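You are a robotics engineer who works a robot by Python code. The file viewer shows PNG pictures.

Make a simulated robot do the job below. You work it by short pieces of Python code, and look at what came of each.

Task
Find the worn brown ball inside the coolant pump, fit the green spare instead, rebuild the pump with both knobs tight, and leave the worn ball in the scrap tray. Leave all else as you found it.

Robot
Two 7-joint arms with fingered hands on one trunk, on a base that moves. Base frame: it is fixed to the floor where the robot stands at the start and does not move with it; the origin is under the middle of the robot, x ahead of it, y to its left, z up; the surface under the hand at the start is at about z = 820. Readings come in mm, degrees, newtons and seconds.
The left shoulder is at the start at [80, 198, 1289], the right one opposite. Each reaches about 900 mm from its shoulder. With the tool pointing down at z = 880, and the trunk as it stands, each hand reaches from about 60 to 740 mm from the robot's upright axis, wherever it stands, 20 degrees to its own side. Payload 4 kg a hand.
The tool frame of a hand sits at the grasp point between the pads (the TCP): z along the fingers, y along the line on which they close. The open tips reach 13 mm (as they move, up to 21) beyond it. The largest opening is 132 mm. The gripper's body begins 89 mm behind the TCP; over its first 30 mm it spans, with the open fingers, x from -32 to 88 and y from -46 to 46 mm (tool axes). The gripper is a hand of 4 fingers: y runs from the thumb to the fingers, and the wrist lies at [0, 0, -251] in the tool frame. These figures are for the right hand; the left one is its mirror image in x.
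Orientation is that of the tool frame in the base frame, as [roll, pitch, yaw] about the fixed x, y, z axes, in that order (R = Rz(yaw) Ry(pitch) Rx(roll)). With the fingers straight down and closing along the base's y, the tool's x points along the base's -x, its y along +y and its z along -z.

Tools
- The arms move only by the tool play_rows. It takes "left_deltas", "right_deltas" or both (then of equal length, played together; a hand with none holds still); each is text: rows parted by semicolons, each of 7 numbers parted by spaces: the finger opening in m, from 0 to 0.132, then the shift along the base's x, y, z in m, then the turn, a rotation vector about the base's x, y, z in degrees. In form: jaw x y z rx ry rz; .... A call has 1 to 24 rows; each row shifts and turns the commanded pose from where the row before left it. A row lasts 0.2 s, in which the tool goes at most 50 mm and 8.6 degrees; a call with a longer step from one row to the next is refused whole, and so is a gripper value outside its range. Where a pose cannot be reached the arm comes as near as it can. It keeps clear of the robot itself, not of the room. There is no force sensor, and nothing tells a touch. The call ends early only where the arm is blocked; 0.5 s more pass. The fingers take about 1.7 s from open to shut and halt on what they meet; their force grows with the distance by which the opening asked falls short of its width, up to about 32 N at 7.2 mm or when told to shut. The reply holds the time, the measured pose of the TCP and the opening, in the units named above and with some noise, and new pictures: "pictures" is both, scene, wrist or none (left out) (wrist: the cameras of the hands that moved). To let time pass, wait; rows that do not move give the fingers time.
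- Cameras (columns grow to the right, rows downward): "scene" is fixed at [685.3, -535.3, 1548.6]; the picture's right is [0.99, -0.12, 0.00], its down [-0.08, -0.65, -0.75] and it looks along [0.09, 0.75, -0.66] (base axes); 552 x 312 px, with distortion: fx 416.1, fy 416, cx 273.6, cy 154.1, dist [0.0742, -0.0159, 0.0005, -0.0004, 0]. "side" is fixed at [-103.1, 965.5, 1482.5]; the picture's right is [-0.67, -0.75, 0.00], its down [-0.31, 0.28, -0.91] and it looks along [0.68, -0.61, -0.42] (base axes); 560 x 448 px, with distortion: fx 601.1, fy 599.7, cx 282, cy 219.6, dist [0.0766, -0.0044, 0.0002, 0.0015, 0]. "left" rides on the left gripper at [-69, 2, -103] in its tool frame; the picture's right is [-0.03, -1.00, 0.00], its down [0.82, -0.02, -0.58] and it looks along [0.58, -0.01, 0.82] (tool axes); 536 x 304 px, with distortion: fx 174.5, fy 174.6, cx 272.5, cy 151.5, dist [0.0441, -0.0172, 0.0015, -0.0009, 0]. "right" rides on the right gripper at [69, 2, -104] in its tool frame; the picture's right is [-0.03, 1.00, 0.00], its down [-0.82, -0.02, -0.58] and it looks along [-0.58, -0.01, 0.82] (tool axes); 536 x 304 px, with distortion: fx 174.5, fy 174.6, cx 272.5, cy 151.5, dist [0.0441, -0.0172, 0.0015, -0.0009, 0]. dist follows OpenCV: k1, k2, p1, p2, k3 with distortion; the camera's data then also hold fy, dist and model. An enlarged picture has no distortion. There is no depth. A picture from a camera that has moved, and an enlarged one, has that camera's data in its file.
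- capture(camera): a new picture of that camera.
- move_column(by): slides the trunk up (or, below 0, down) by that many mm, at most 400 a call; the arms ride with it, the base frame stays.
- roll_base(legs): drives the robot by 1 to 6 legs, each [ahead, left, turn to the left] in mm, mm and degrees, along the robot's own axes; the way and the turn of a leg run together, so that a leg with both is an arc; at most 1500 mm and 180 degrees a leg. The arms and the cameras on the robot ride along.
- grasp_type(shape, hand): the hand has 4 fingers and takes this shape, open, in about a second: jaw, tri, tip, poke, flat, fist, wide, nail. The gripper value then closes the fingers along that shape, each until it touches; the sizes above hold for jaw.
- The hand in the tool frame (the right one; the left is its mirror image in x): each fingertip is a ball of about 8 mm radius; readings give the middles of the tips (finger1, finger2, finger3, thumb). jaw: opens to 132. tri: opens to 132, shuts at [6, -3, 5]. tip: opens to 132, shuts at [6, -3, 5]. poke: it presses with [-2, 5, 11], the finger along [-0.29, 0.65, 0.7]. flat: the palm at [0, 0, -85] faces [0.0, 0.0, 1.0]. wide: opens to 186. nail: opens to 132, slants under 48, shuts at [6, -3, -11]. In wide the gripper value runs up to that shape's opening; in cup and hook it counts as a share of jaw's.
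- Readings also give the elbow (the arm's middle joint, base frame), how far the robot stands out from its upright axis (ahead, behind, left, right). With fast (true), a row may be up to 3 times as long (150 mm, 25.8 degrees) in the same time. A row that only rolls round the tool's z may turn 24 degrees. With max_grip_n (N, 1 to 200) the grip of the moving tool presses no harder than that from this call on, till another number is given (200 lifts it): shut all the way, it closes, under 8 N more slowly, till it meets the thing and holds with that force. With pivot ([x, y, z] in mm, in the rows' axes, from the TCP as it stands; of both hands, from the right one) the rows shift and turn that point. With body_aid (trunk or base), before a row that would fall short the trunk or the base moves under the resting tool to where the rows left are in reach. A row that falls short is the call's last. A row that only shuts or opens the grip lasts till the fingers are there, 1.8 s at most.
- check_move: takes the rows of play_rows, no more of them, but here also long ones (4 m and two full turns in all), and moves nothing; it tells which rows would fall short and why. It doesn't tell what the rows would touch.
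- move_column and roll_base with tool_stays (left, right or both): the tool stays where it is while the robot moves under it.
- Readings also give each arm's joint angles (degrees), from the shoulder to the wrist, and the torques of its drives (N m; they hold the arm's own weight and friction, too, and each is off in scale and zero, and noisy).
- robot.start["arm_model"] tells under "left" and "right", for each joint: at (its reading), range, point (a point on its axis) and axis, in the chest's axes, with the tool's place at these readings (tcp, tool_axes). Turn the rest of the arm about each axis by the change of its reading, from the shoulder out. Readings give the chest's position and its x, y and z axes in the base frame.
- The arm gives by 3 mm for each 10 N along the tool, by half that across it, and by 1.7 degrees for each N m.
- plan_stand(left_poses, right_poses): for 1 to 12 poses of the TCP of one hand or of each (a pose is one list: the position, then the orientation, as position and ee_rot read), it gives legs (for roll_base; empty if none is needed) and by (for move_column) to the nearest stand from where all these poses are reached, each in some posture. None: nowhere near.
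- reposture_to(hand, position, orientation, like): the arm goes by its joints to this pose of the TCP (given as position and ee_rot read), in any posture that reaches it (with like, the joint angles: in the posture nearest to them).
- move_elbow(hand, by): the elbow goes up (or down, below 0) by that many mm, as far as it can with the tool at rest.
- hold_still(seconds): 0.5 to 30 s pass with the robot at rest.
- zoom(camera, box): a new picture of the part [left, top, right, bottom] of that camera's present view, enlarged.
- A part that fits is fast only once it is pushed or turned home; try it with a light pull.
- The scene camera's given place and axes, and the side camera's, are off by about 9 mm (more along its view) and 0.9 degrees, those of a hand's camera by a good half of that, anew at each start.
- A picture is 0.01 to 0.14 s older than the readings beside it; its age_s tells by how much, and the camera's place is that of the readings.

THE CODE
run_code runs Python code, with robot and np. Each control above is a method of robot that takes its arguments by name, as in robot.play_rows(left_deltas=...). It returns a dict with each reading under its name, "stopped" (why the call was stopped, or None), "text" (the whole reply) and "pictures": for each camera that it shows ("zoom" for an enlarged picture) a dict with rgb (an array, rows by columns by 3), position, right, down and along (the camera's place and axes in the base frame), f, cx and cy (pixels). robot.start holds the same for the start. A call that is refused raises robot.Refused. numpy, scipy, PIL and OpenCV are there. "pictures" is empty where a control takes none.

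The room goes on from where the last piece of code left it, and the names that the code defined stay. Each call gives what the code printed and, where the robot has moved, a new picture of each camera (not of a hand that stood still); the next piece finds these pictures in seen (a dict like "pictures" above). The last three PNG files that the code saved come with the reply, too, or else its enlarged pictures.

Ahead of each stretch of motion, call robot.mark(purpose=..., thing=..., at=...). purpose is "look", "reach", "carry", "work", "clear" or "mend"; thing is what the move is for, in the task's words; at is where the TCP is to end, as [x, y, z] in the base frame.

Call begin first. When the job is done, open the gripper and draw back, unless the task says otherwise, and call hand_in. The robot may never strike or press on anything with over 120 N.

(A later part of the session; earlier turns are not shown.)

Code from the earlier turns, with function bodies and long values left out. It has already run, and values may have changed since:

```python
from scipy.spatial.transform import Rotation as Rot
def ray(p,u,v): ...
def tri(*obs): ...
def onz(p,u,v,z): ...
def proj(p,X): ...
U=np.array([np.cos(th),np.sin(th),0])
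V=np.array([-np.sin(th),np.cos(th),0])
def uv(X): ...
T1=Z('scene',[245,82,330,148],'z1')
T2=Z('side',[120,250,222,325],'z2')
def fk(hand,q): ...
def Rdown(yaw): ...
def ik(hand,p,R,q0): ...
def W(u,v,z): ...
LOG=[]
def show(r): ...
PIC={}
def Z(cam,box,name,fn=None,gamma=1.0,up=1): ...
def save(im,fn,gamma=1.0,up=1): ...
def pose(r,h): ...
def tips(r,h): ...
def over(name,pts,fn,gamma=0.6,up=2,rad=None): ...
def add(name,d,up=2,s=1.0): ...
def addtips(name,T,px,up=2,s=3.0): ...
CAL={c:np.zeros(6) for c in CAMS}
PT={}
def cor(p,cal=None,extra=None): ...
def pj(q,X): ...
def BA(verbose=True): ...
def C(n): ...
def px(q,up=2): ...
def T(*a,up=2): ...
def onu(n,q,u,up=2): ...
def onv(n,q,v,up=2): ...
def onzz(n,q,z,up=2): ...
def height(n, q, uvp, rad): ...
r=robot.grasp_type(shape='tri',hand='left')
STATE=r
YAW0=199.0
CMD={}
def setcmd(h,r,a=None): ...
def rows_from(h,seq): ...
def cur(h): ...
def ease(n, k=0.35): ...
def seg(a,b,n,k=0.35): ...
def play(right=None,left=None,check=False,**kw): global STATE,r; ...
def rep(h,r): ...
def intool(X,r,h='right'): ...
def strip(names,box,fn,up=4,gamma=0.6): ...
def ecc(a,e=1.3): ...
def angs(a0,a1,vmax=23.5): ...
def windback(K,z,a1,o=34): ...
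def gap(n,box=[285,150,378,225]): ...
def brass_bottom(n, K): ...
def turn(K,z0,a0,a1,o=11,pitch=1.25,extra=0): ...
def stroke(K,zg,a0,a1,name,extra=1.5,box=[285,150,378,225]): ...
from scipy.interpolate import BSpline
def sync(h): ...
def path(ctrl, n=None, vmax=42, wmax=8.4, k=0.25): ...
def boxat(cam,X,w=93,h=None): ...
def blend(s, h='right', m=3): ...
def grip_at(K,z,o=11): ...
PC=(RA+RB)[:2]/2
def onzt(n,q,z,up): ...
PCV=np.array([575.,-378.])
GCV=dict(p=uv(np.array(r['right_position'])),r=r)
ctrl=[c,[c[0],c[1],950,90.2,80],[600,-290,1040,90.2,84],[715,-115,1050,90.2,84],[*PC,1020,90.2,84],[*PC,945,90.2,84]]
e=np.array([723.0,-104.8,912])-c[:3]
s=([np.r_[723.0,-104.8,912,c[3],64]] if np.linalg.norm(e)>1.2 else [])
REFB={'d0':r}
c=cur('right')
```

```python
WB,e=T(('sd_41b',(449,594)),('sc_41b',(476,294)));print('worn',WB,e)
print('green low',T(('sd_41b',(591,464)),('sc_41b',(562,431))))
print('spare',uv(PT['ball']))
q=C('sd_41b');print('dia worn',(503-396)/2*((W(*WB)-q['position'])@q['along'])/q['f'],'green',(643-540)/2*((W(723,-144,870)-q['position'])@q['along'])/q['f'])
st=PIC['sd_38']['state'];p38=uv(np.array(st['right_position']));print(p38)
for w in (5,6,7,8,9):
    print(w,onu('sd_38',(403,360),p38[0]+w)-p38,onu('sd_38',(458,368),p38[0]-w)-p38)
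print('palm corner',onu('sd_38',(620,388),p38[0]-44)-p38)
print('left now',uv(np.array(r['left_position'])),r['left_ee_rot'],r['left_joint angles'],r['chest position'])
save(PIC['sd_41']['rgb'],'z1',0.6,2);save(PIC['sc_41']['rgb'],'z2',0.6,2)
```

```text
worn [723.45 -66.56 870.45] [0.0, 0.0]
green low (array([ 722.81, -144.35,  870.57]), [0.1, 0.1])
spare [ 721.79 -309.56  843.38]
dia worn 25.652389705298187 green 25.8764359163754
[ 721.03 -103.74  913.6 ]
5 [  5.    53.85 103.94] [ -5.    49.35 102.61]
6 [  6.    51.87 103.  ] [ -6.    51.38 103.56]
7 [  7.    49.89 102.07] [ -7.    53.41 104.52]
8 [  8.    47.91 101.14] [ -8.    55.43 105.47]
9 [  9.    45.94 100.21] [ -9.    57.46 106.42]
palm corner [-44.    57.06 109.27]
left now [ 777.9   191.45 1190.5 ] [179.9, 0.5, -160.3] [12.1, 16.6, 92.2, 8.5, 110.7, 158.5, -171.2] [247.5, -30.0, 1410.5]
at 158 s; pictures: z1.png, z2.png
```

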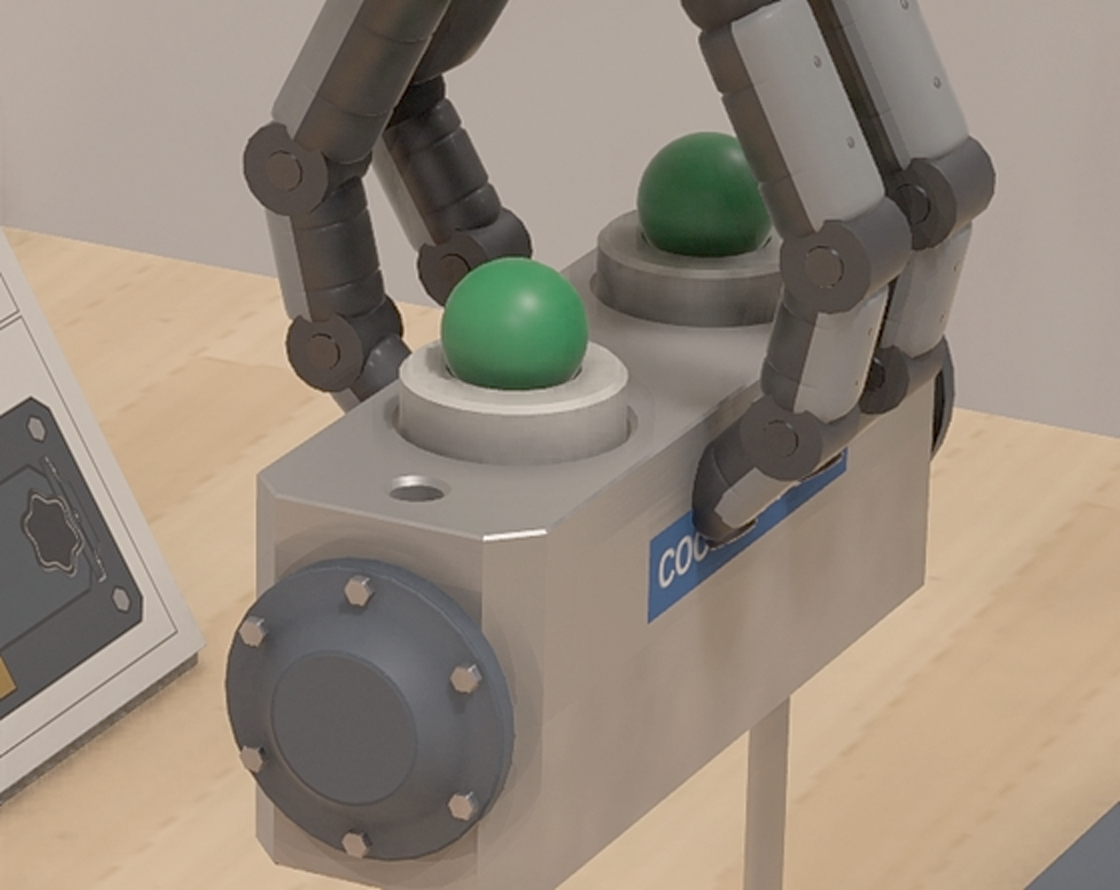

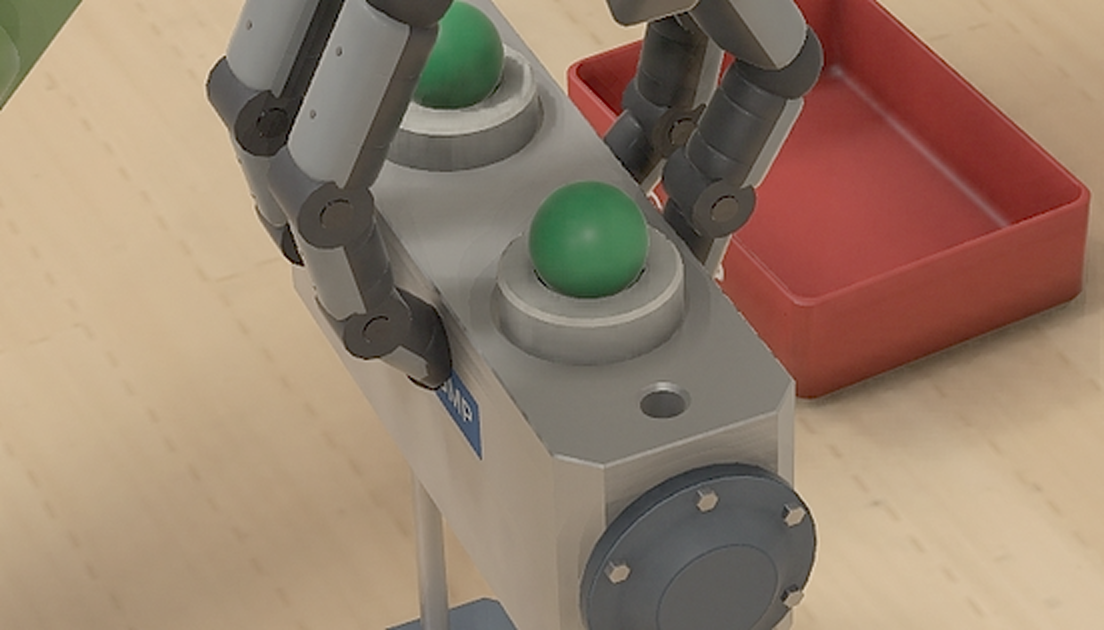

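```python
def Rof(a,lu=0,lv=0): return Rot.from_rotvec(np.radians(lu*U+lv*V)).as_matrix()@Rdown(YAW0+a)
def full(x): x=np.array(x,float);return x if len(x)==7 else np.r_[x,0,0]
for h in CMD: CMD[h].setdefault('l',np.zeros(2))
def cur7(h): return np.r_[cur(h),CMD[h]['l']]
def rows_from(h,seq):
    prev=cur7(h);out=[]
    for x in seq:
        x=full(x);d=W(*(x[:3]-prev[:3]))/1000
        rv=np.degrees(Rot.from_matrix(Rof(x[3],*x[5:])@Rof(prev[3],*prev[5:]).T).as_rotvec())
        out.append('%.4f %.6f %.6f %.6f %.4f %.4f %.4f'%(min(x[4],132)/1000,*d,*rv));prev=x
    return '; '.join(out)
def play(right=None,left=None,check=False,**kw):
    global STATE,r
    args={}
    if right is not None and left is not None:
        n=max(len(right),len(left));right=list(right)+[right[-1]]*(n-len(right));left=list(left)+[left[-1]]*(n-len(left))
    for h,s in(('right',right),('left',left)):
        if s is not None: args[h+'_deltas']=rows_from(h,s)
    if check:
        print(robot.check_move(**args)['text']);return
    r=robot.play_rows(**args,**kw);STATE=r;LOG.append((args,kw,{k:v for k,v in r.items() if k not in('pictures','text')}))
    for h,s in(('right',right),('left',left)):
        if s is not None:
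            e=full(s[-1]);CMD[h]=dict(p=e[:3].copy(),a=float(e[3]),o=float(e[4]),l=e[5:].copy());rep(h,r)
    if r['stopped']: print('STOPPED',r['stopped'],'\n',r['text'][:600])
    return r
def rep(h,r):
    p,R=pose(r,h);c=CMD[h]
    er=np.degrees(Rot.from_matrix(R@Rof(c['a'],*c['l']).T).as_rotvec())
    print('t%.1f'%r['time'],h,'uvz',uv(p),'a %.1f'%c['a'],'err',uv(p)-c['p'],'rot err',uv(er),'open',r[h+'_opening'],'j7',r[h+'_joint angles'][6],'tq7',r[h+'_joint torques'][6])
def path7(ctrl,vmax=42,wmax=8.2,k=0.25,n=None):
    P=np.array([full(c) for c in ctrl]);m=len(P);d=min(2 if m<5 else 3,m-1)
    t=np.r_[np.zeros(d),np.linspace(0,1,m-d+1),np.ones(d)]
    S=BSpline(t,P,d)(np.linspace(0,1,600));D=np.diff(S,axis=0)
    ds=np.maximum(np.linalg.norm(D[:,:3],axis=1)/vmax,np.linalg.norm(D[:,[3,5,6]],axis=1)/wmax)+1e-6
    L=np.r_[0,np.cumsum(ds)];nn=n or max(2,int(np.ceil(L[-1])))
    while True:
        e=ease(nn,k)
        if np.diff(np.r_[0,e]).max()*L[-1]<=1.0 or n: break
        nn+=1
    return [np.array([np.interp(s*L[-1],L,S[:,j]) for j in range(7)]) for s in e]
PIN=np.array([18,0,5.])
def pinch(ball,a,lean,o):
    # left TCP pose that puts the outer finger pair round a point; lean>0 points the tool toward its camera side
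    l=-lean*np.array([np.cos(np.radians(a+90)),np.sin(np.radians(a+90))])
    R=Rof(a,*l);p=uv(W(*ball)-R@PIN);return np.r_[p,a,o,l]
def pinchpt(r):
    p,R=pose(r,'left');return uv(p+R@PIN)
g=pinch(WB+[0,0,1],-58,-5,42);print(g,uv(Rof(g[3],*g[5:])[:,2]),uv(Rof(g[3],*g[5:])[:,0]))
sync('right');sync('left');CMD['left']['a']=0.7
c=cur7('right');up=[c+[0,0,d,0,0,0,0] for d in (4,11)];c=up[-1]
PARK=np.array([640,-550,900.])
sR=up+path7([c,c+[0,0,16,0,0,0,0],[700,-200,1070,90.1,36],[650,-440,1040,90.1,36],[640,-550,970,90.1,36],[*PARK,90.1,36]],vmax=38,k=0.25)
cl=cur7('left');hov=pinch(WB+[3,-4,150],-58,-5,42)
sL=path7([cl,[770,100,1150,-15,48],[745,-60,1070,-50,44,*hov[5:]],hov],k=0.25,n=14)
sL=[cl]*(len(sR)-len(sL))+sL
print(len(sR));print(np.c_[np.array(sR)[:,:3],np.array(sL)[:,:4]].round())
play(right=sR,left=sL,check=True)
```

```text
[733.11 -82.19 874.86 -58.    42.     4.24   2.65] [-0.05  0.07 -1.  ] [-0.52  0.85  0.09]
19
[[ 723. -106. 1045.  778.  191. 1190.    1.]
 [ 723. -106. 1052.  778.  191. 1190.    1.]
 [ 722. -111. 1060.  778.  191. 1190.    1.]
 [ 717. -129. 1065.  778.  191. 1190.    1.]
 [ 711. -156. 1067.  778.  191. 1190.    1.]
 [ 703. -192. 1066.  777.  184. 1187.   -1.]
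 [ 695. -229. 1064.  776.  169. 1180.   -3.]
 [ 687. -266. 1060.  774.  146. 1170.   -7.]
 [ 679. -303. 1055.  771.  120. 1158.  -12.]
 [ 672. -339. 1049.  768.   94. 1146.  -17.]
 [ 665. -376. 1042.  764.   68. 1134.  -22.]
 [ 658. -412. 1032.  761.   42. 1121.  -28.]
 [ 653. -448. 1020.  757.   17. 1108.  -33.]
 [ 648. -482. 1004.  753.   -8. 1095.  -39.]
 [ 644. -513.  983.  749.  -32. 1079.  -44.]
 [ 641. -536.  955.  744.  -55. 1062.  -50.]
 [ 640. -547.  929.  740.  -72. 1044.  -54.]
 [ 640. -550.  910.  738.  -82. 1031.  -57.]
 [ 640. -550.  900.  736.  -86. 1024.  -58.]]
every row is in reach
left fingertips at the last pose, as now bent (base frame): [[756.0, 176.0, 1020.0], [728.0, 198.0, 1023.0], [686.0, 147.0, 1023.0], [714.0, 124.0, 1020.0]]
right fingertips at the last pose, as now bent (base frame): [[763.0, -334.0, 897.0], [752.0, -300.0, 897.0], [807.0, -281.0, 897.0], [819.0, -316.0, 897.0]]
at 158 s; pictures: scene, side
```

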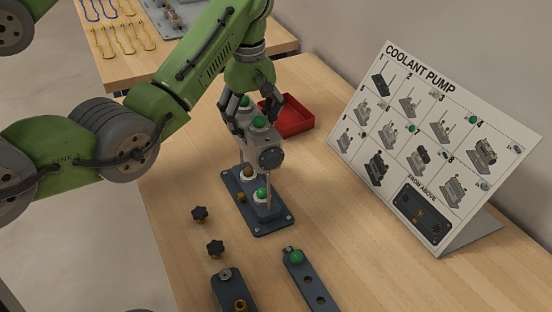

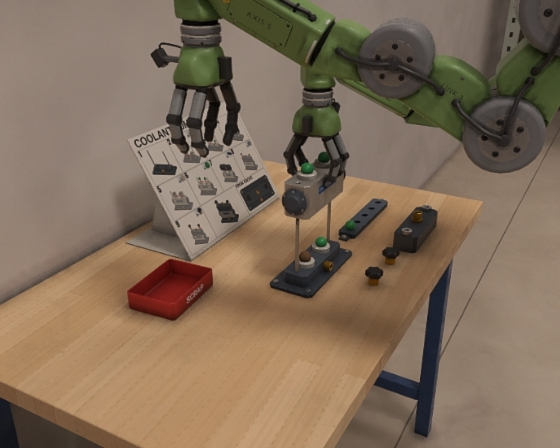

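```python
robot.mark(purpose='carry',thing='pump body aside (right hand), left hand to the worn ball',at=list(W(*PARK)))
play(right=sR,left=sL)
print(r['left_joint angles'],r['left_fingertips'],r['right_fingertips'],r['chest position'])
Z('right',[200,0,360,304],'r_42')
Z('left',[170,0,380,200],'l_42','z1',0.6,3)
Z('side',[255,150,380,290],'sd_42','z2',0.6,2)
Z('scene',[195,105,325,225],'sc_42','z3',0.6,2)
```

```text
t163.0 right uvz [ 640.89 -549.82  901.2 ] a 90.1 err [0.89 0.18 1.2 ] rot err [0.  0.1 0.2] open 46.6 j7 -77.6 tq7 0.06
t163.0 left uvz [ 733.92  -87.81 1025.  ] a -58.0 err [-2.18 -1.62  1.14] rot err [ 0.07 -0.11  0.09] open 42.4 j7 -173.4 tq7 -0.17
[-23.4, 1.5, 82.1, 16.7, 129.3, 131.1, -173.4] [[-18.2, 29.4, 4.8], [18.4, 28.0, 5.1], [18.2, -29.2, 5.1], [-18.6, -29.7, 4.8]] [[18.4, 30.4, 3.6], [-17.5, 30.4, 3.8], [-17.5, -29.1, 4.0], [18.7, -29.9, 3.9]] [248.2, -34.9, 1409.3]
at 163 s; pictures: scene, right, left, side, z1.png, z2.png, z3.png
```

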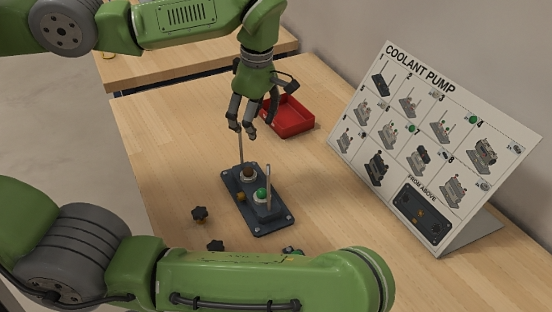

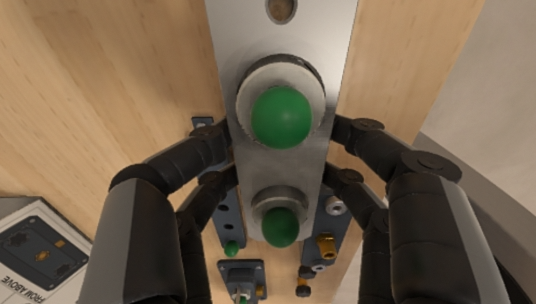

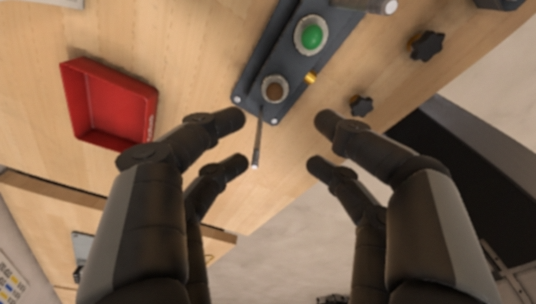

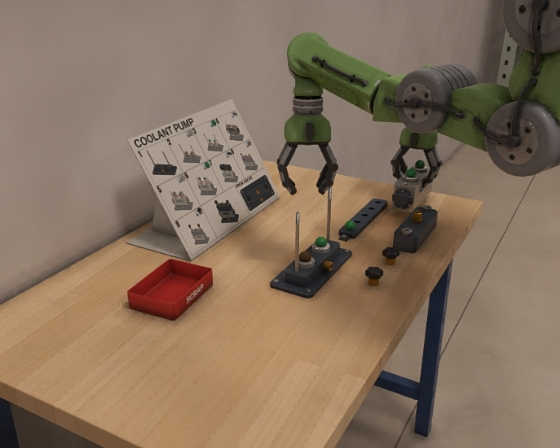

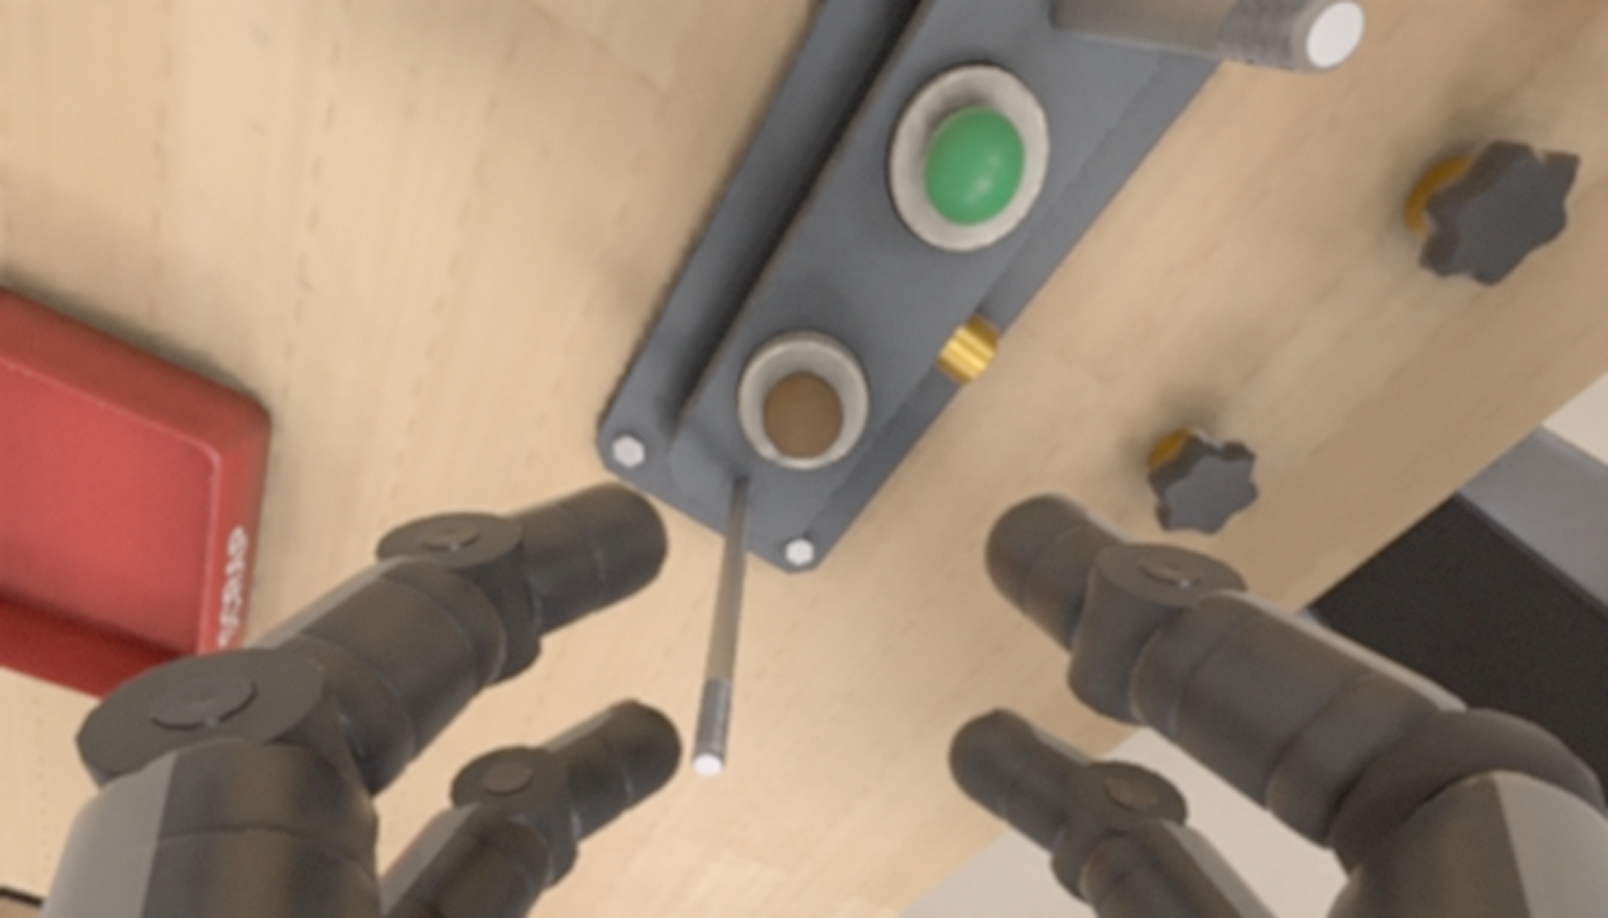

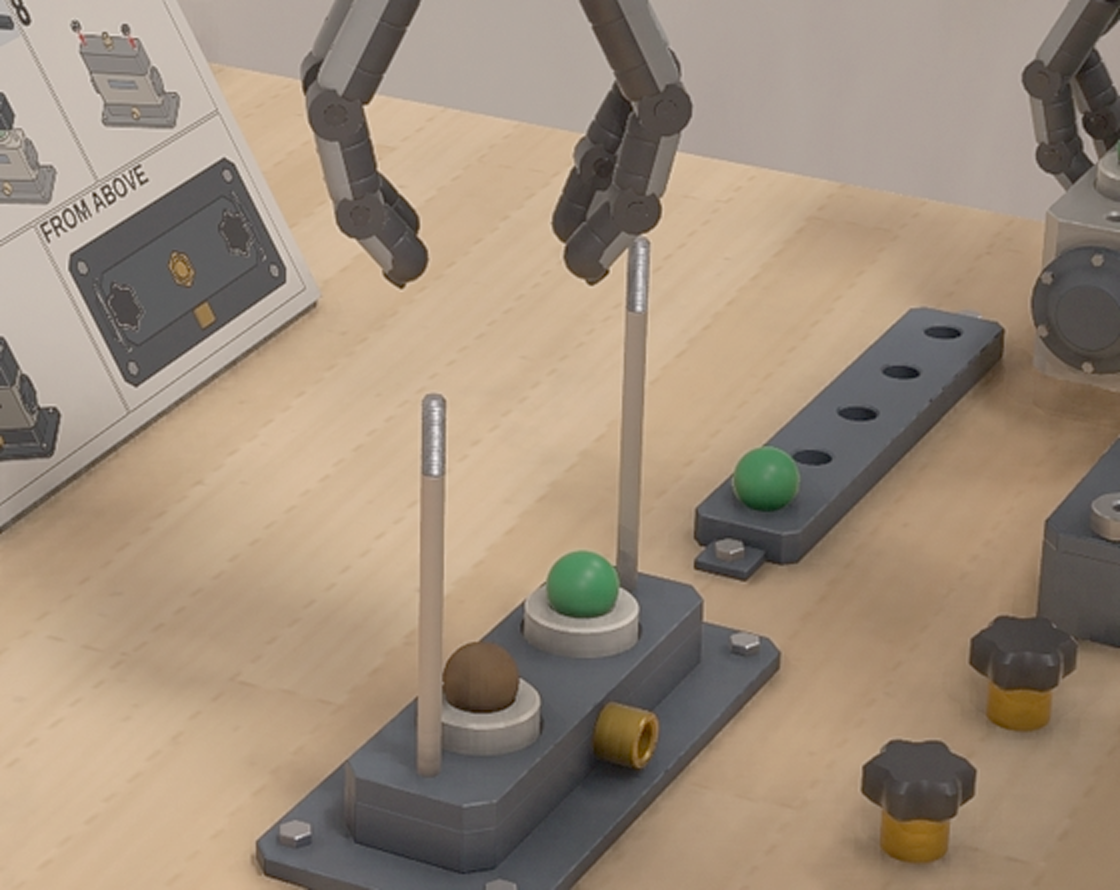

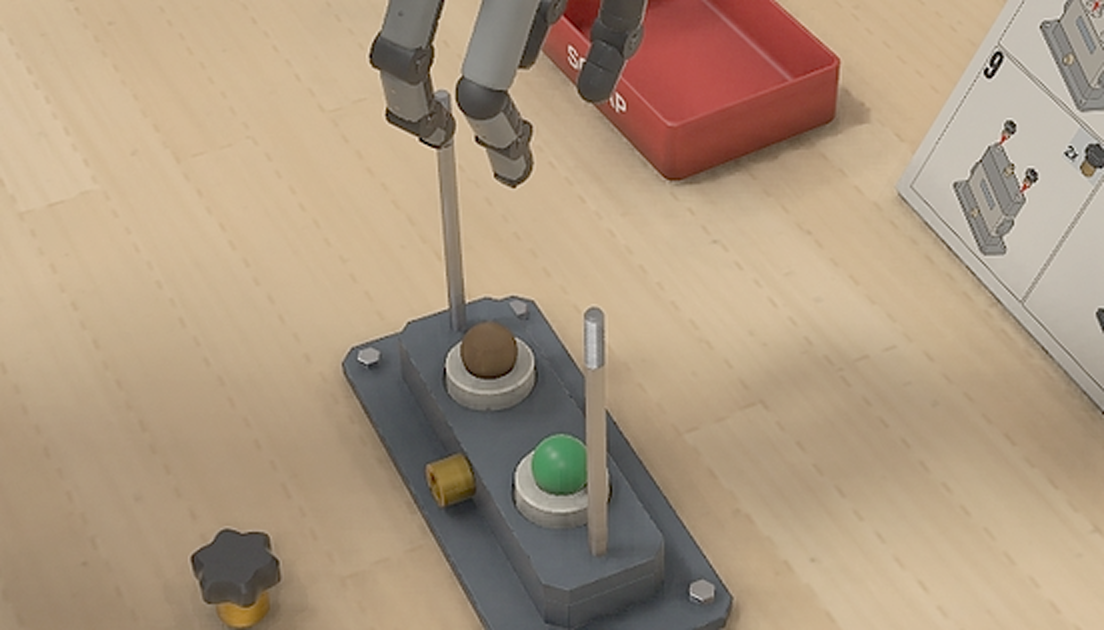

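```python
add('l_42',dict(rB=(708,765),rA=(1334,34),worn=(802,414),glow=(974,165),BL=(628,451),FL=(799,552)),up=3)
add('sd_41b',dict(worn=(449,594),glow=(591,464)));add('sc_41b',dict(worn=(476,294),glow=(562,431)))
addtips('l_42',tips(r,'left'),[(610,540),(632,750),(997,758),(1043,552)],up=3,s=3)
addtips('sd_42',tips(r,'left'),[None,(406,258),(586,257),None],s=2)
BA(False);WB=uv(PT['worn']);print(WB,uv(PT['rB']),uv(PT['rA']),uv(PT['ball']),CAL['left'])
robot.mark(purpose='reach',thing='worn brown ball',at=list(W(*pinch(WB+[0,0,1],-58,-5,42)[:3])))
sync('left');c=cur7('left')
s=path7([c,pinch(WB+[1,-2,80],-57,-5,42),pinch(WB+[0,0,16],-56,-5,42)],vmax=32,k=0.3)
play(left=s);print(pinchpt(r)-WB,r['left_joint angles']);rep('right',r)
Z('left',[200,90,350,210],'l_43','z1',0.6,2)
Z('side',[262,170,372,285],'sd_43','z2',0.6,2)
Z('scene',[205,130,305,200],'sc_43','z3',0.6,2)
```

```text
[723.75 -67.08 870.38] [723.62 -29.39 989.12] [ 722.49 -180.93  989.27] [ 721.78 -309.66  843.5 ] [-3.3  -1.23  7.24 -0.33 -0.45 -0.33]
t164.6 left uvz [734.04 -79.9  892.6 ] a -56.0 err [0.1  2.45 2.81] rot err [-0.04  0.06  0.01] open 42.4 j7 -159.4 tq7 -0.21
[ 0.1   2.45 18.81] [-22.7, 4.0, 59.4, 23.1, 141.7, 110.1, -159.4]
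t164.6 right uvz [ 641.18 -549.92  901.1 ] a 90.1 err [1.18 0.08 1.1 ] rot err [0.  0.1 0.2] open 46.6 j7 -77.6 tq7 0.03
at 165 s; pictures: scene, left, side, z1.png, z2.png, z3.png
```

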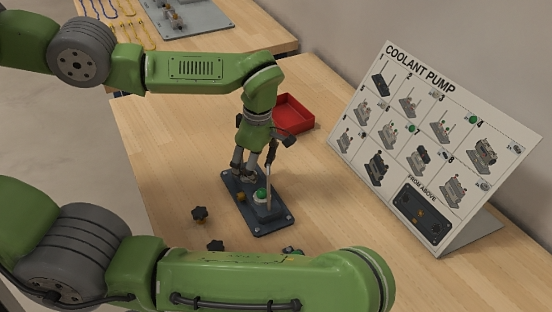

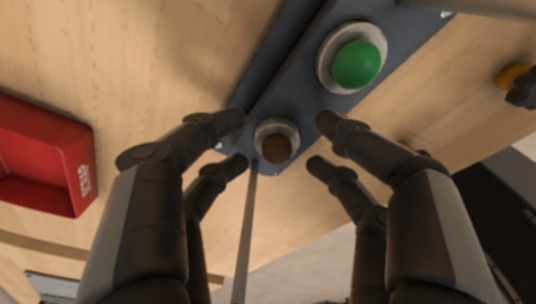

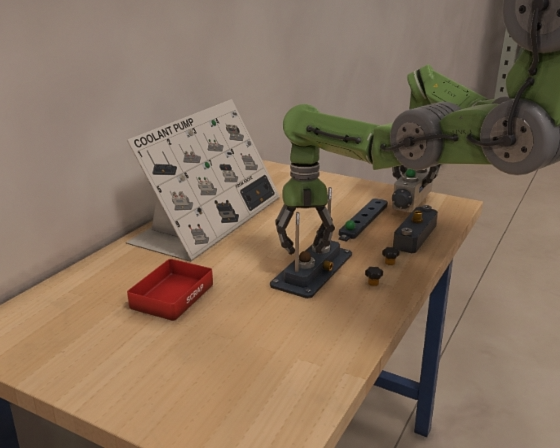

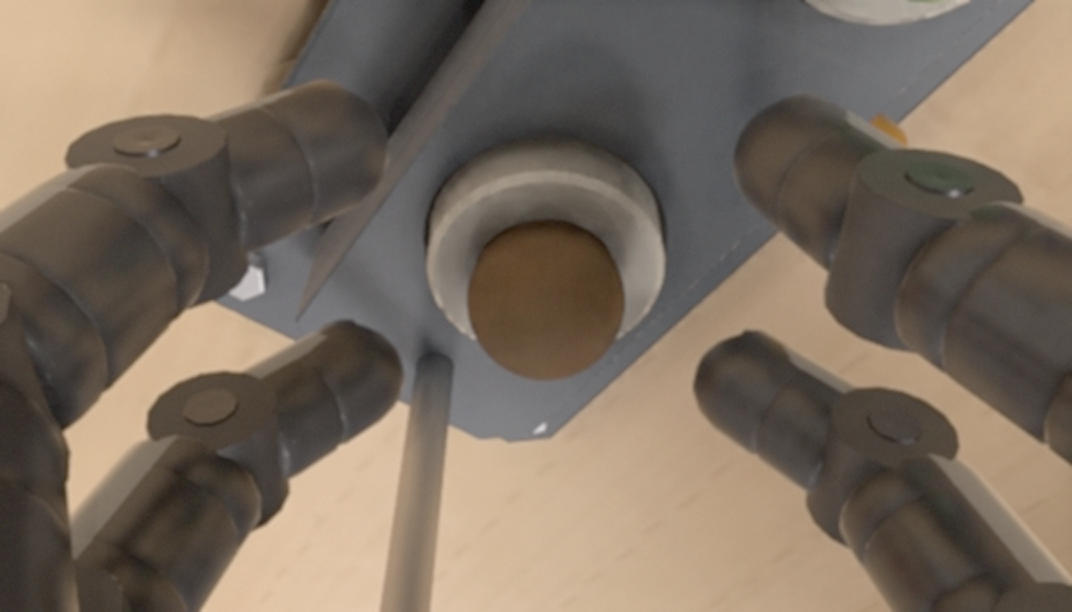

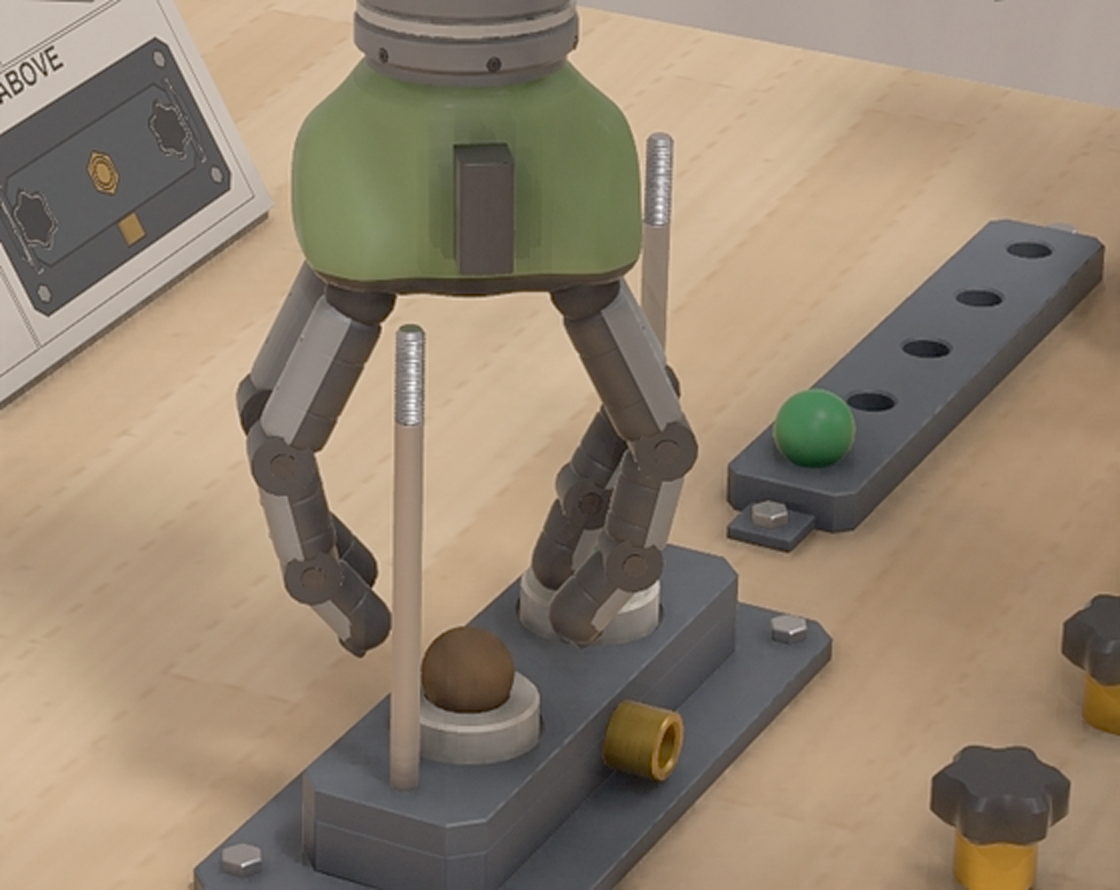

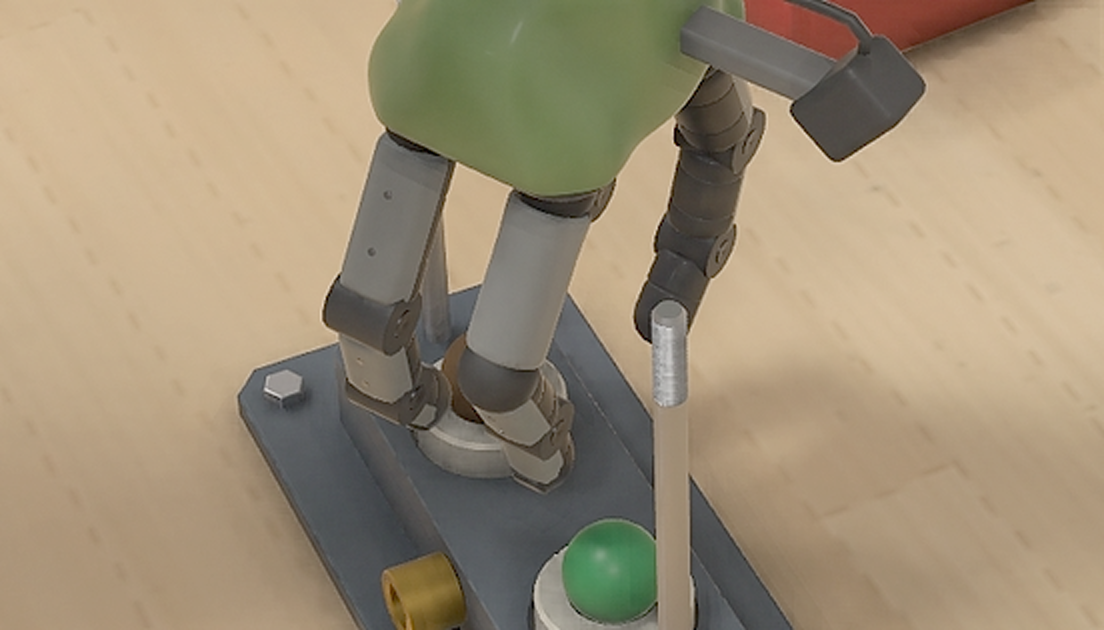

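```python
print(onzz('l_43',(546,300),870.4),WB)
WB=np.array([723.6,-66.8,870.4])
sync('left');c=cur7('left');g=pinch(WB+[0,0,1.5],-56,-5,36)
play(left=[c+(g-c)*t for t in (.35,.75,1)]);e=pinchpt(r)-WB;print(e)
Z('left',[200,90,350,210],'l_44')
sync('left');c=cur7('left');g=pinch(WB+[0,0,1.0],-56,-5,31)
s=[g] if np.linalg.norm(e-[0,0,1])>1.2 else []
g2=(g if s else c).copy();g2[4]=21;s.append(g2)
play(left=s);print(pinchpt(r)-WB,r['left_fingertips'])
Z('left',[200,90,350,210],'l_45','z1',0.6,2)
Z('side',[265,215,358,290],'sd_45','z2',0.6,2)
```

```text
[723.67 -65.63 870.4 ] [723.75 -67.08 870.38]
t165.6 left uvz [734.37 -83.2  875.1 ] a -56.0 err [ 0.58 -1.12 -0.21] rot err [ 0.1   0.03 -0.1 ] open 35.7 j7 -158.3 tq7 -0.14
[ 0.61 -1.09  1.32]
t167.1 left uvz [733.51 -79.93 874.9 ] a -56.0 err [-0.29  2.15  0.09] rot err [ 0.04 -0.24 -0.02] open 20.8 j7 -158.5 tq7 -0.17
[-0.27  2.16  1.06] [[-17.4, 16.9, 5.2], [17.7, 21.0, 6.1], [18.6, -20.8, 6.2], [-17.5, -18.1, 4.4]]
at 167 s; pictures: scene, left, side, z1.png, z2.png
```

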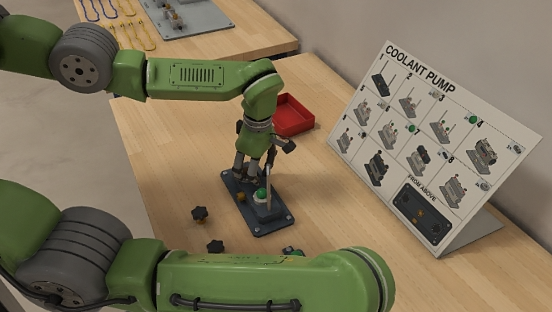

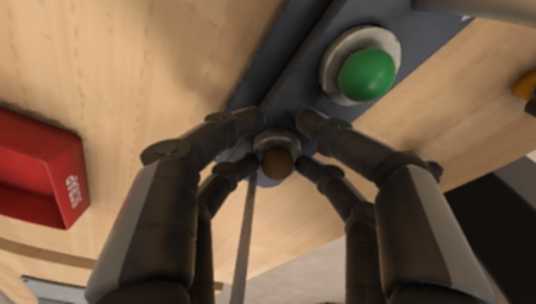

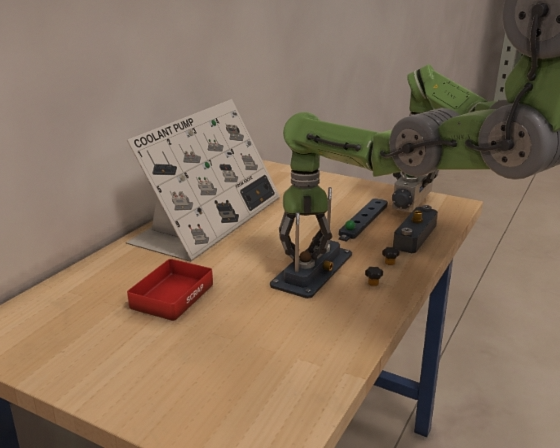

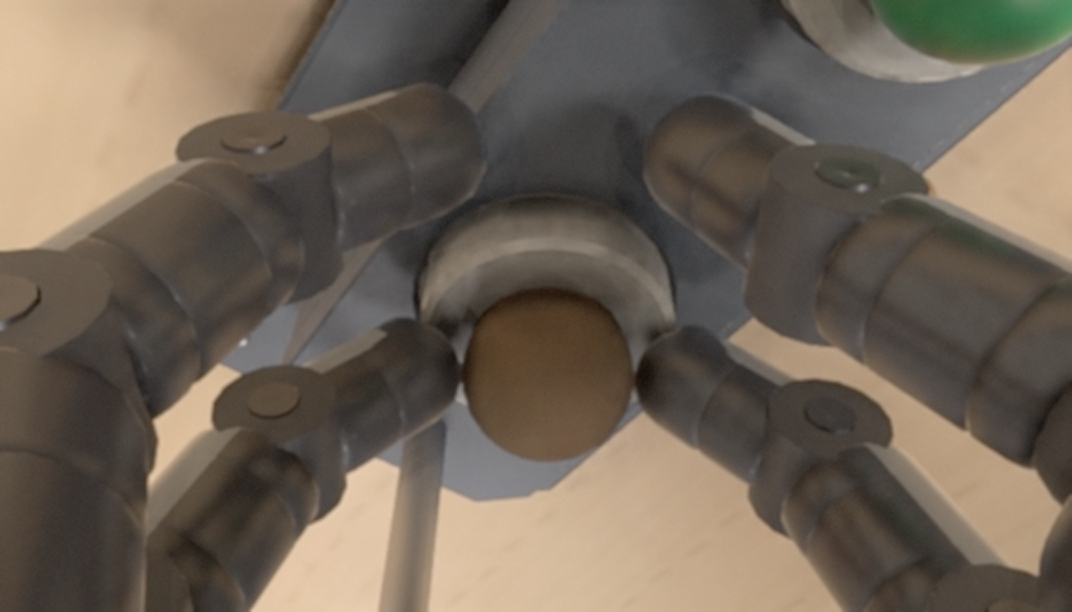

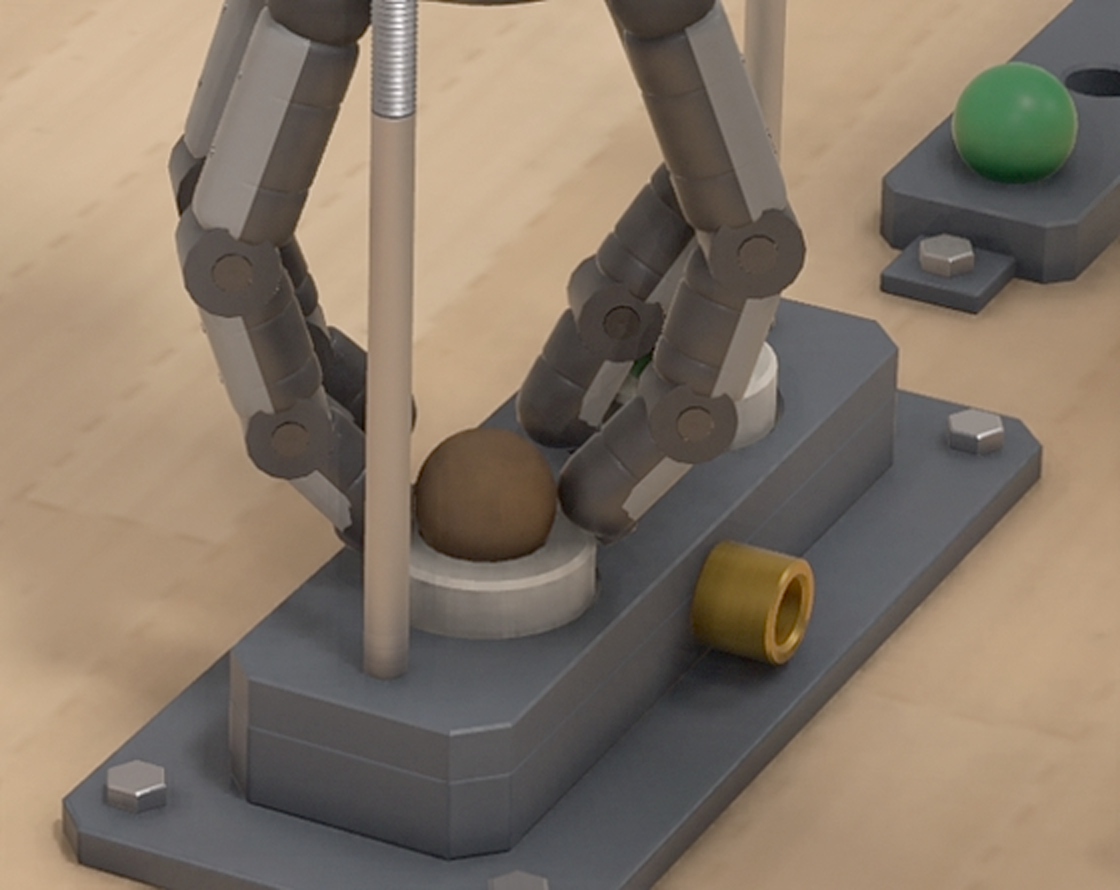

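```python
GW=r
TR=np.array([915,120,838.])
robot.mark(purpose='carry',thing='worn brown ball to the scrap tray',at=list(W(*pinch(TR,-15,18,17)[:3])))
c=cur7('left');c[4]=17
play(left=[c]+[c+[0.5*t,-1.5*t,d,0,0,0,0] for t,d in ((0,3),(.3,10),(.7,20),(1,28))]);print(pinchpt(r)-WB,r['left_fingertips'])
Z('left',[200,90,350,210],'l_46','z1',0.6,2)
Z('side',[265,215,358,290],'sd_46','z2',0.6,2)
sync('left');c=cur7('left')
ctrl=[c,c+[4,-4,60,0,0,0,0],pinch([745,-70,1030],-52,-2,17),pinch([830,10,1030],-38,6,17),pinch([905,110,960],-20,16,17),pinch(TR+[0,0,60],-15,18,17),pinch(TR+[0,0,8],-15,18,17)]
s=path7(ctrl,vmax=40,k=0.2);print(np.array(s).round())
play(left=s,check=True)
```

```text
t168.6 left uvz [733.08 -82.96 901.5 ] a -56.0 err [-1.21  0.62 -1.31] rot err [-0.07 -0.08 -0.1 ] open 16.4 j7 -160.9 tq7 -0.16
[-0.68 -0.86 27.66] [[-18.0, 16.1, 4.7], [17.5, 19.5, 7.4], [18.4, -19.4, 6.3], [-18.0, -15.9, 6.5]]
[[ 734.  -84.  915.  -56.   17.    4.    3.]
 [ 737.  -85.  942.  -56.   17.    4.    3.]
 [ 745.  -83.  980.  -54.   17.    3.    2.]
 [ 763.  -73. 1014.  -51.   17.    2.    1.]
 [ 791.  -50. 1030.  -46.   17.   -0.   -1.]
 [ 819.  -22. 1031.  -42.   17.   -2.   -3.]
 [ 845.    7. 1024.  -37.   17.   -3.   -6.]
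 [ 869.   36. 1011.  -32.   17.   -4.   -8.]
 [ 890.   63.  992.  -27.   17.   -5.  -11.]
 [ 909.   88.  967.  -22.   17.   -5.  -14.]
 [ 922.  106.  935.  -18.   17.   -5.  -16.]
 [ 929.  114.  897.  -16.   17.   -5.  -17.]
 [ 930.  116.  869.  -15.   17.   -5.  -17.]
 [ 930.  116.  856.  -15.   17.   -5.  -17.]]
left hand would fall short: row 13, 14 (row 13: joint 5 at its end (1 is at the shoulder); short by 5.0 mm and 0.0 degrees; another posture of the arm reaches the last pose; with body_aid the robot looks for a place from which the rows are in reach)
left fingertips at the last pose, as now bent (base frame): [[858.0, 434.0, 857.0], [824.0, 434.0, 845.0], [826.0, 397.0, 845.0], [860.0, 402.0, 856.0]]
at 169 s; pictures: scene, left, side, z1.png, z2.png
```

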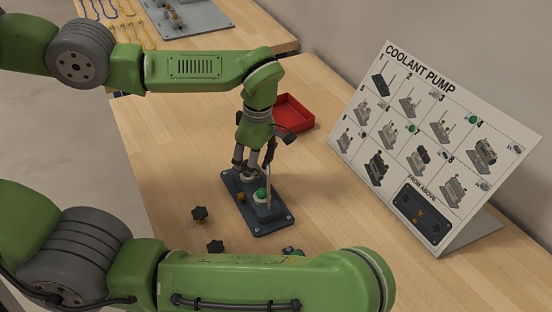

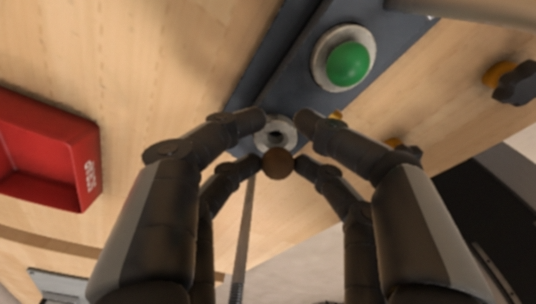

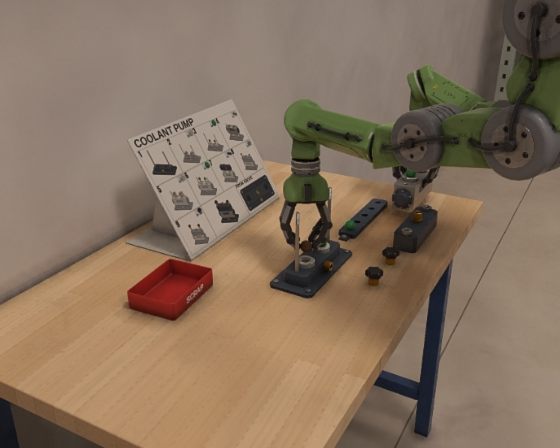

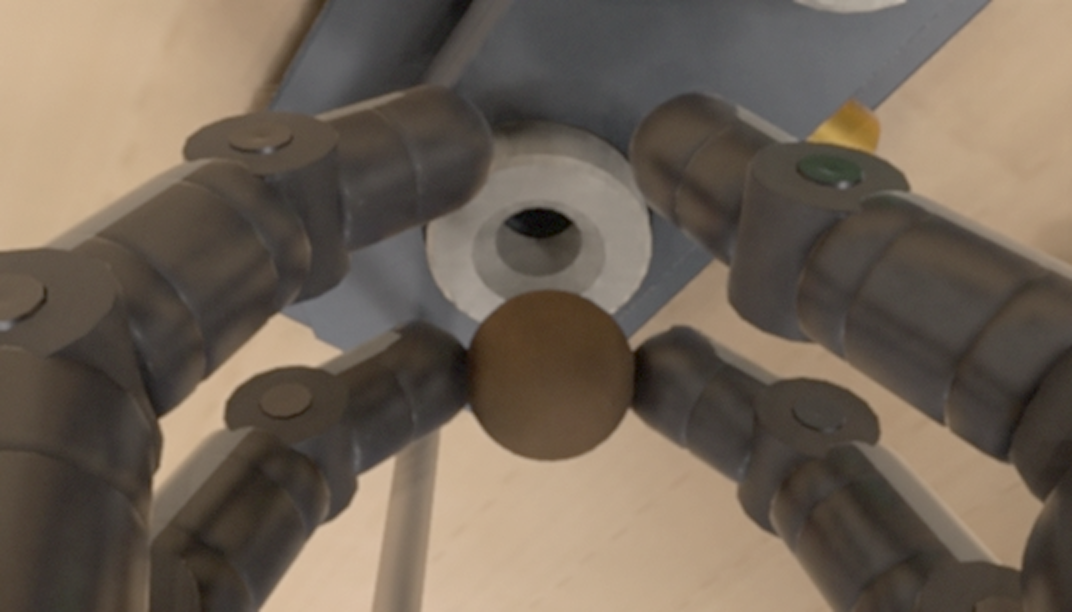

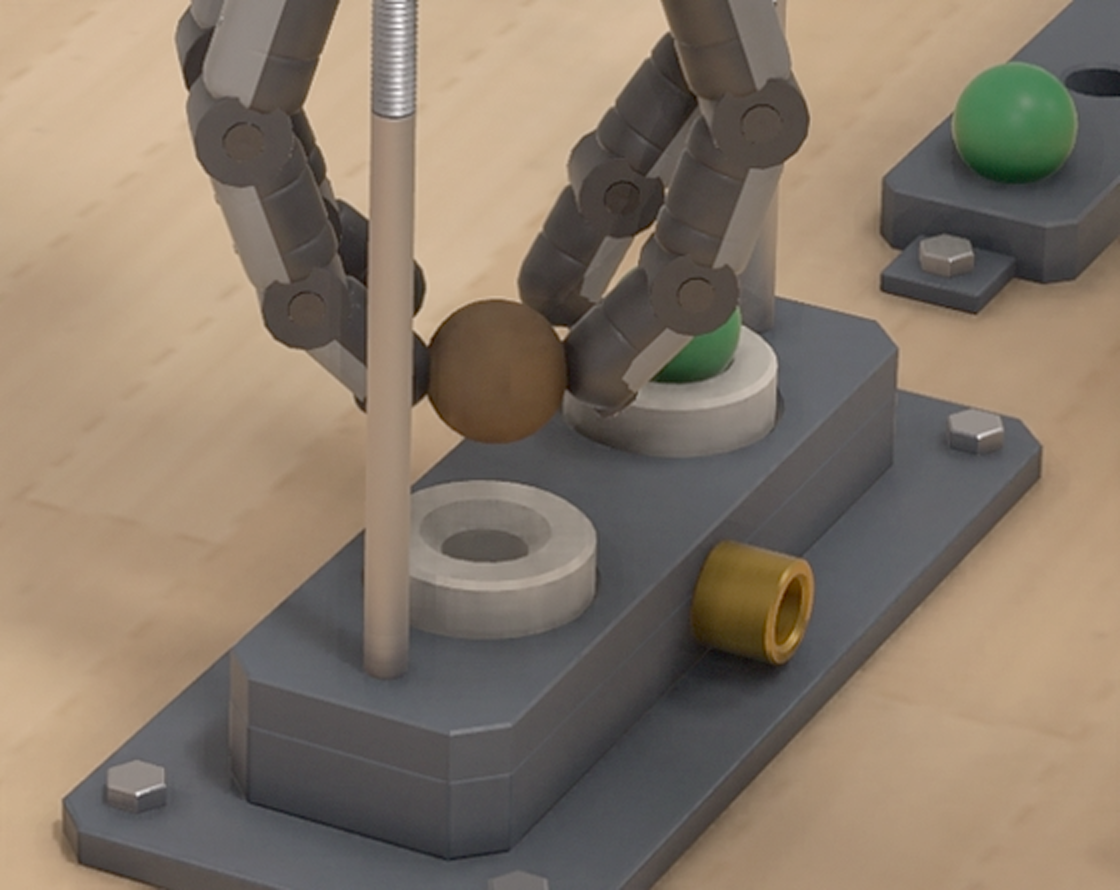

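```python
TR=np.array([918,120,838.])
ctrl=[c,c+[8,-4,28,0,0,0,0],pinch([810,-65,950],-48,2,17),pinch([880,40,950],-25,17,17),pinch([912,116,920],-10,25,17),pinch(TR+[0,0,7],-8,26,17)]
s=path7(ctrl,vmax=36,k=0.25);print(np.array(s).round())
play(left=s+[pinch(TR+[0,0,-2],-8,26,17)],check=True)
for n,q in [('floor corner far',(('T1',(274,100)),)),]: pass
T1['cam']='scene';T2['cam']='side';PIC['T1']=T1;PIC['T2']=T2
for a_,b_ in [((275,50),(42,243)),((407,166),(272,66)),((254,223),(504,120)),((131,98),(290,313))]: print(T(('T1',a_),('T2',b_),up=1))
```

```text
[[737. -84. 911. -56.  17.   4.   3.]
 [752. -84. 926. -55.  17.   3.   2.]
 [781. -77. 940. -51.  17.   1.   0.]
 [811. -63. 949. -47.  17.  -1.  -2.]
 [838. -42. 954. -41.  17.  -3.  -6.]
 [861. -15. 956. -35.  17.  -4.  -9.]
 [879.  15. 955. -29.  17.  -5. -13.]
 [896.  46. 950. -23.  17.  -6. -17.]
 [910.  76. 940. -17.  17.  -5. -20.]
 [922. 100. 918. -12.  17.  -5. -23.]
 [928. 113. 889.  -9.  17.  -4. -25.]
 [931. 117. 868.  -8.  17.  -4. -26.]
 [932. 118. 857.  -8.  17.  -4. -26.]]
left hand would fall short: row 12, 13 (row 12: joint 5 at its end (1 is at the shoulder); short by 19.0 mm and 1.0 degrees; another posture of the arm reaches the last pose; with body_aid the robot looks for a place from which the rows are in reach)
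left fingertips at the last pose, as now bent (base frame): [[856.0, 438.0, 852.0], [824.0, 435.0, 835.0], [832.0, 398.0, 835.0], [863.0, 407.0, 851.0]]
(array([972.46, 206.75, 858.19]), [0.1, 0.1])
(array([984.08,  63.24, 857.98]), [0.7, 0.7])
(array([879.33,  55.16, 858.41]), [0.1, 0.1])
(array([868.45, 199.14, 857.77]), [0.5, 0.5])
at 169 s; pictures: scene, side
```

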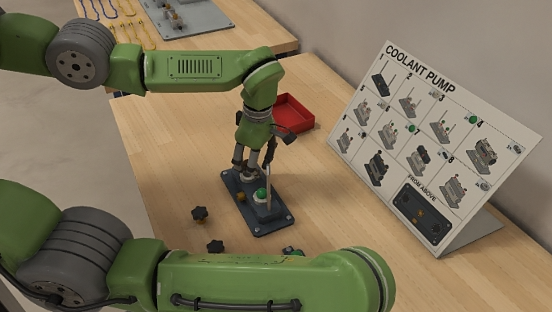

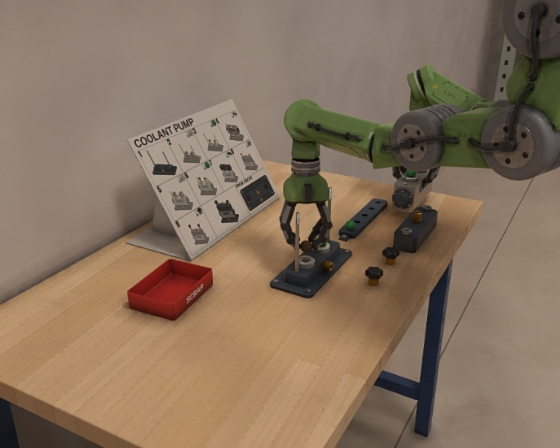

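```python
def trypath(TR,a,ln):
    ctrl=[c,c+[8,-4,28,0,0,0,0],pinch([810,-65,950],-48,0,17),pinch([872,40,950],(a-48)/2,ln*.65,17),pinch(TR+[-3,-3,80],a,ln,17),pinch(TR+[0,0,7],a,ln,17)]
    return path7(ctrl,vmax=36,k=0.25)
for TRx,a,ln in [(905,-20,8),(905,-20,12),(905,-20,15),(905,-35,12)]:
    TR=np.array([TRx,122,838.]);s=trypath(TR,a,ln);print(TRx,a,ln)
    print(robot.check_move(left_deltas=rows_from('left',s+[pinch(TR+[0,0,-2],a,ln,17)]))['text'].split('\n')[0])
```

```text
905 -20 8
left hand would fall short: row 12, 13, 14 (row 12: joint 5 at its end (1 is at the shoulder); short by 20.0 mm and 0.0 degrees; the last pose is in reach with the trunk moved by -50.0 mm; with body_aid the robot looks for a place from which the rows are in reach)
905 -20 12
left hand would fall short: row 13, 14 (row 13: joint 5 at its end (1 is at the shoulder); short by 9.0 mm and 0.0 degrees; the last pose is in reach with the trunk moved by -150.0 mm; with body_aid the robot looks for a place from which the rows are in reach)
905 -20 15
left hand would fall short: row 13, 14 (row 13: joint 5 at its end (1 is at the shoulder); short by 11.0 mm and 0.0 degrees; another posture of the arm reaches the last pose; with body_aid the robot looks for a place from which the rows are in reach)
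905 -35 12
left hand would fall short: row 12, 13, 14 (row 12: joint 5 at its end (1 is at the shoulder); short by 16.0 mm and 0.0 degrees; the last pose is in reach with the trunk moved by -150.0 mm; with body_aid the robot looks for a place from which the rows are in reach)
at 169 s; pictures: scene, side
```

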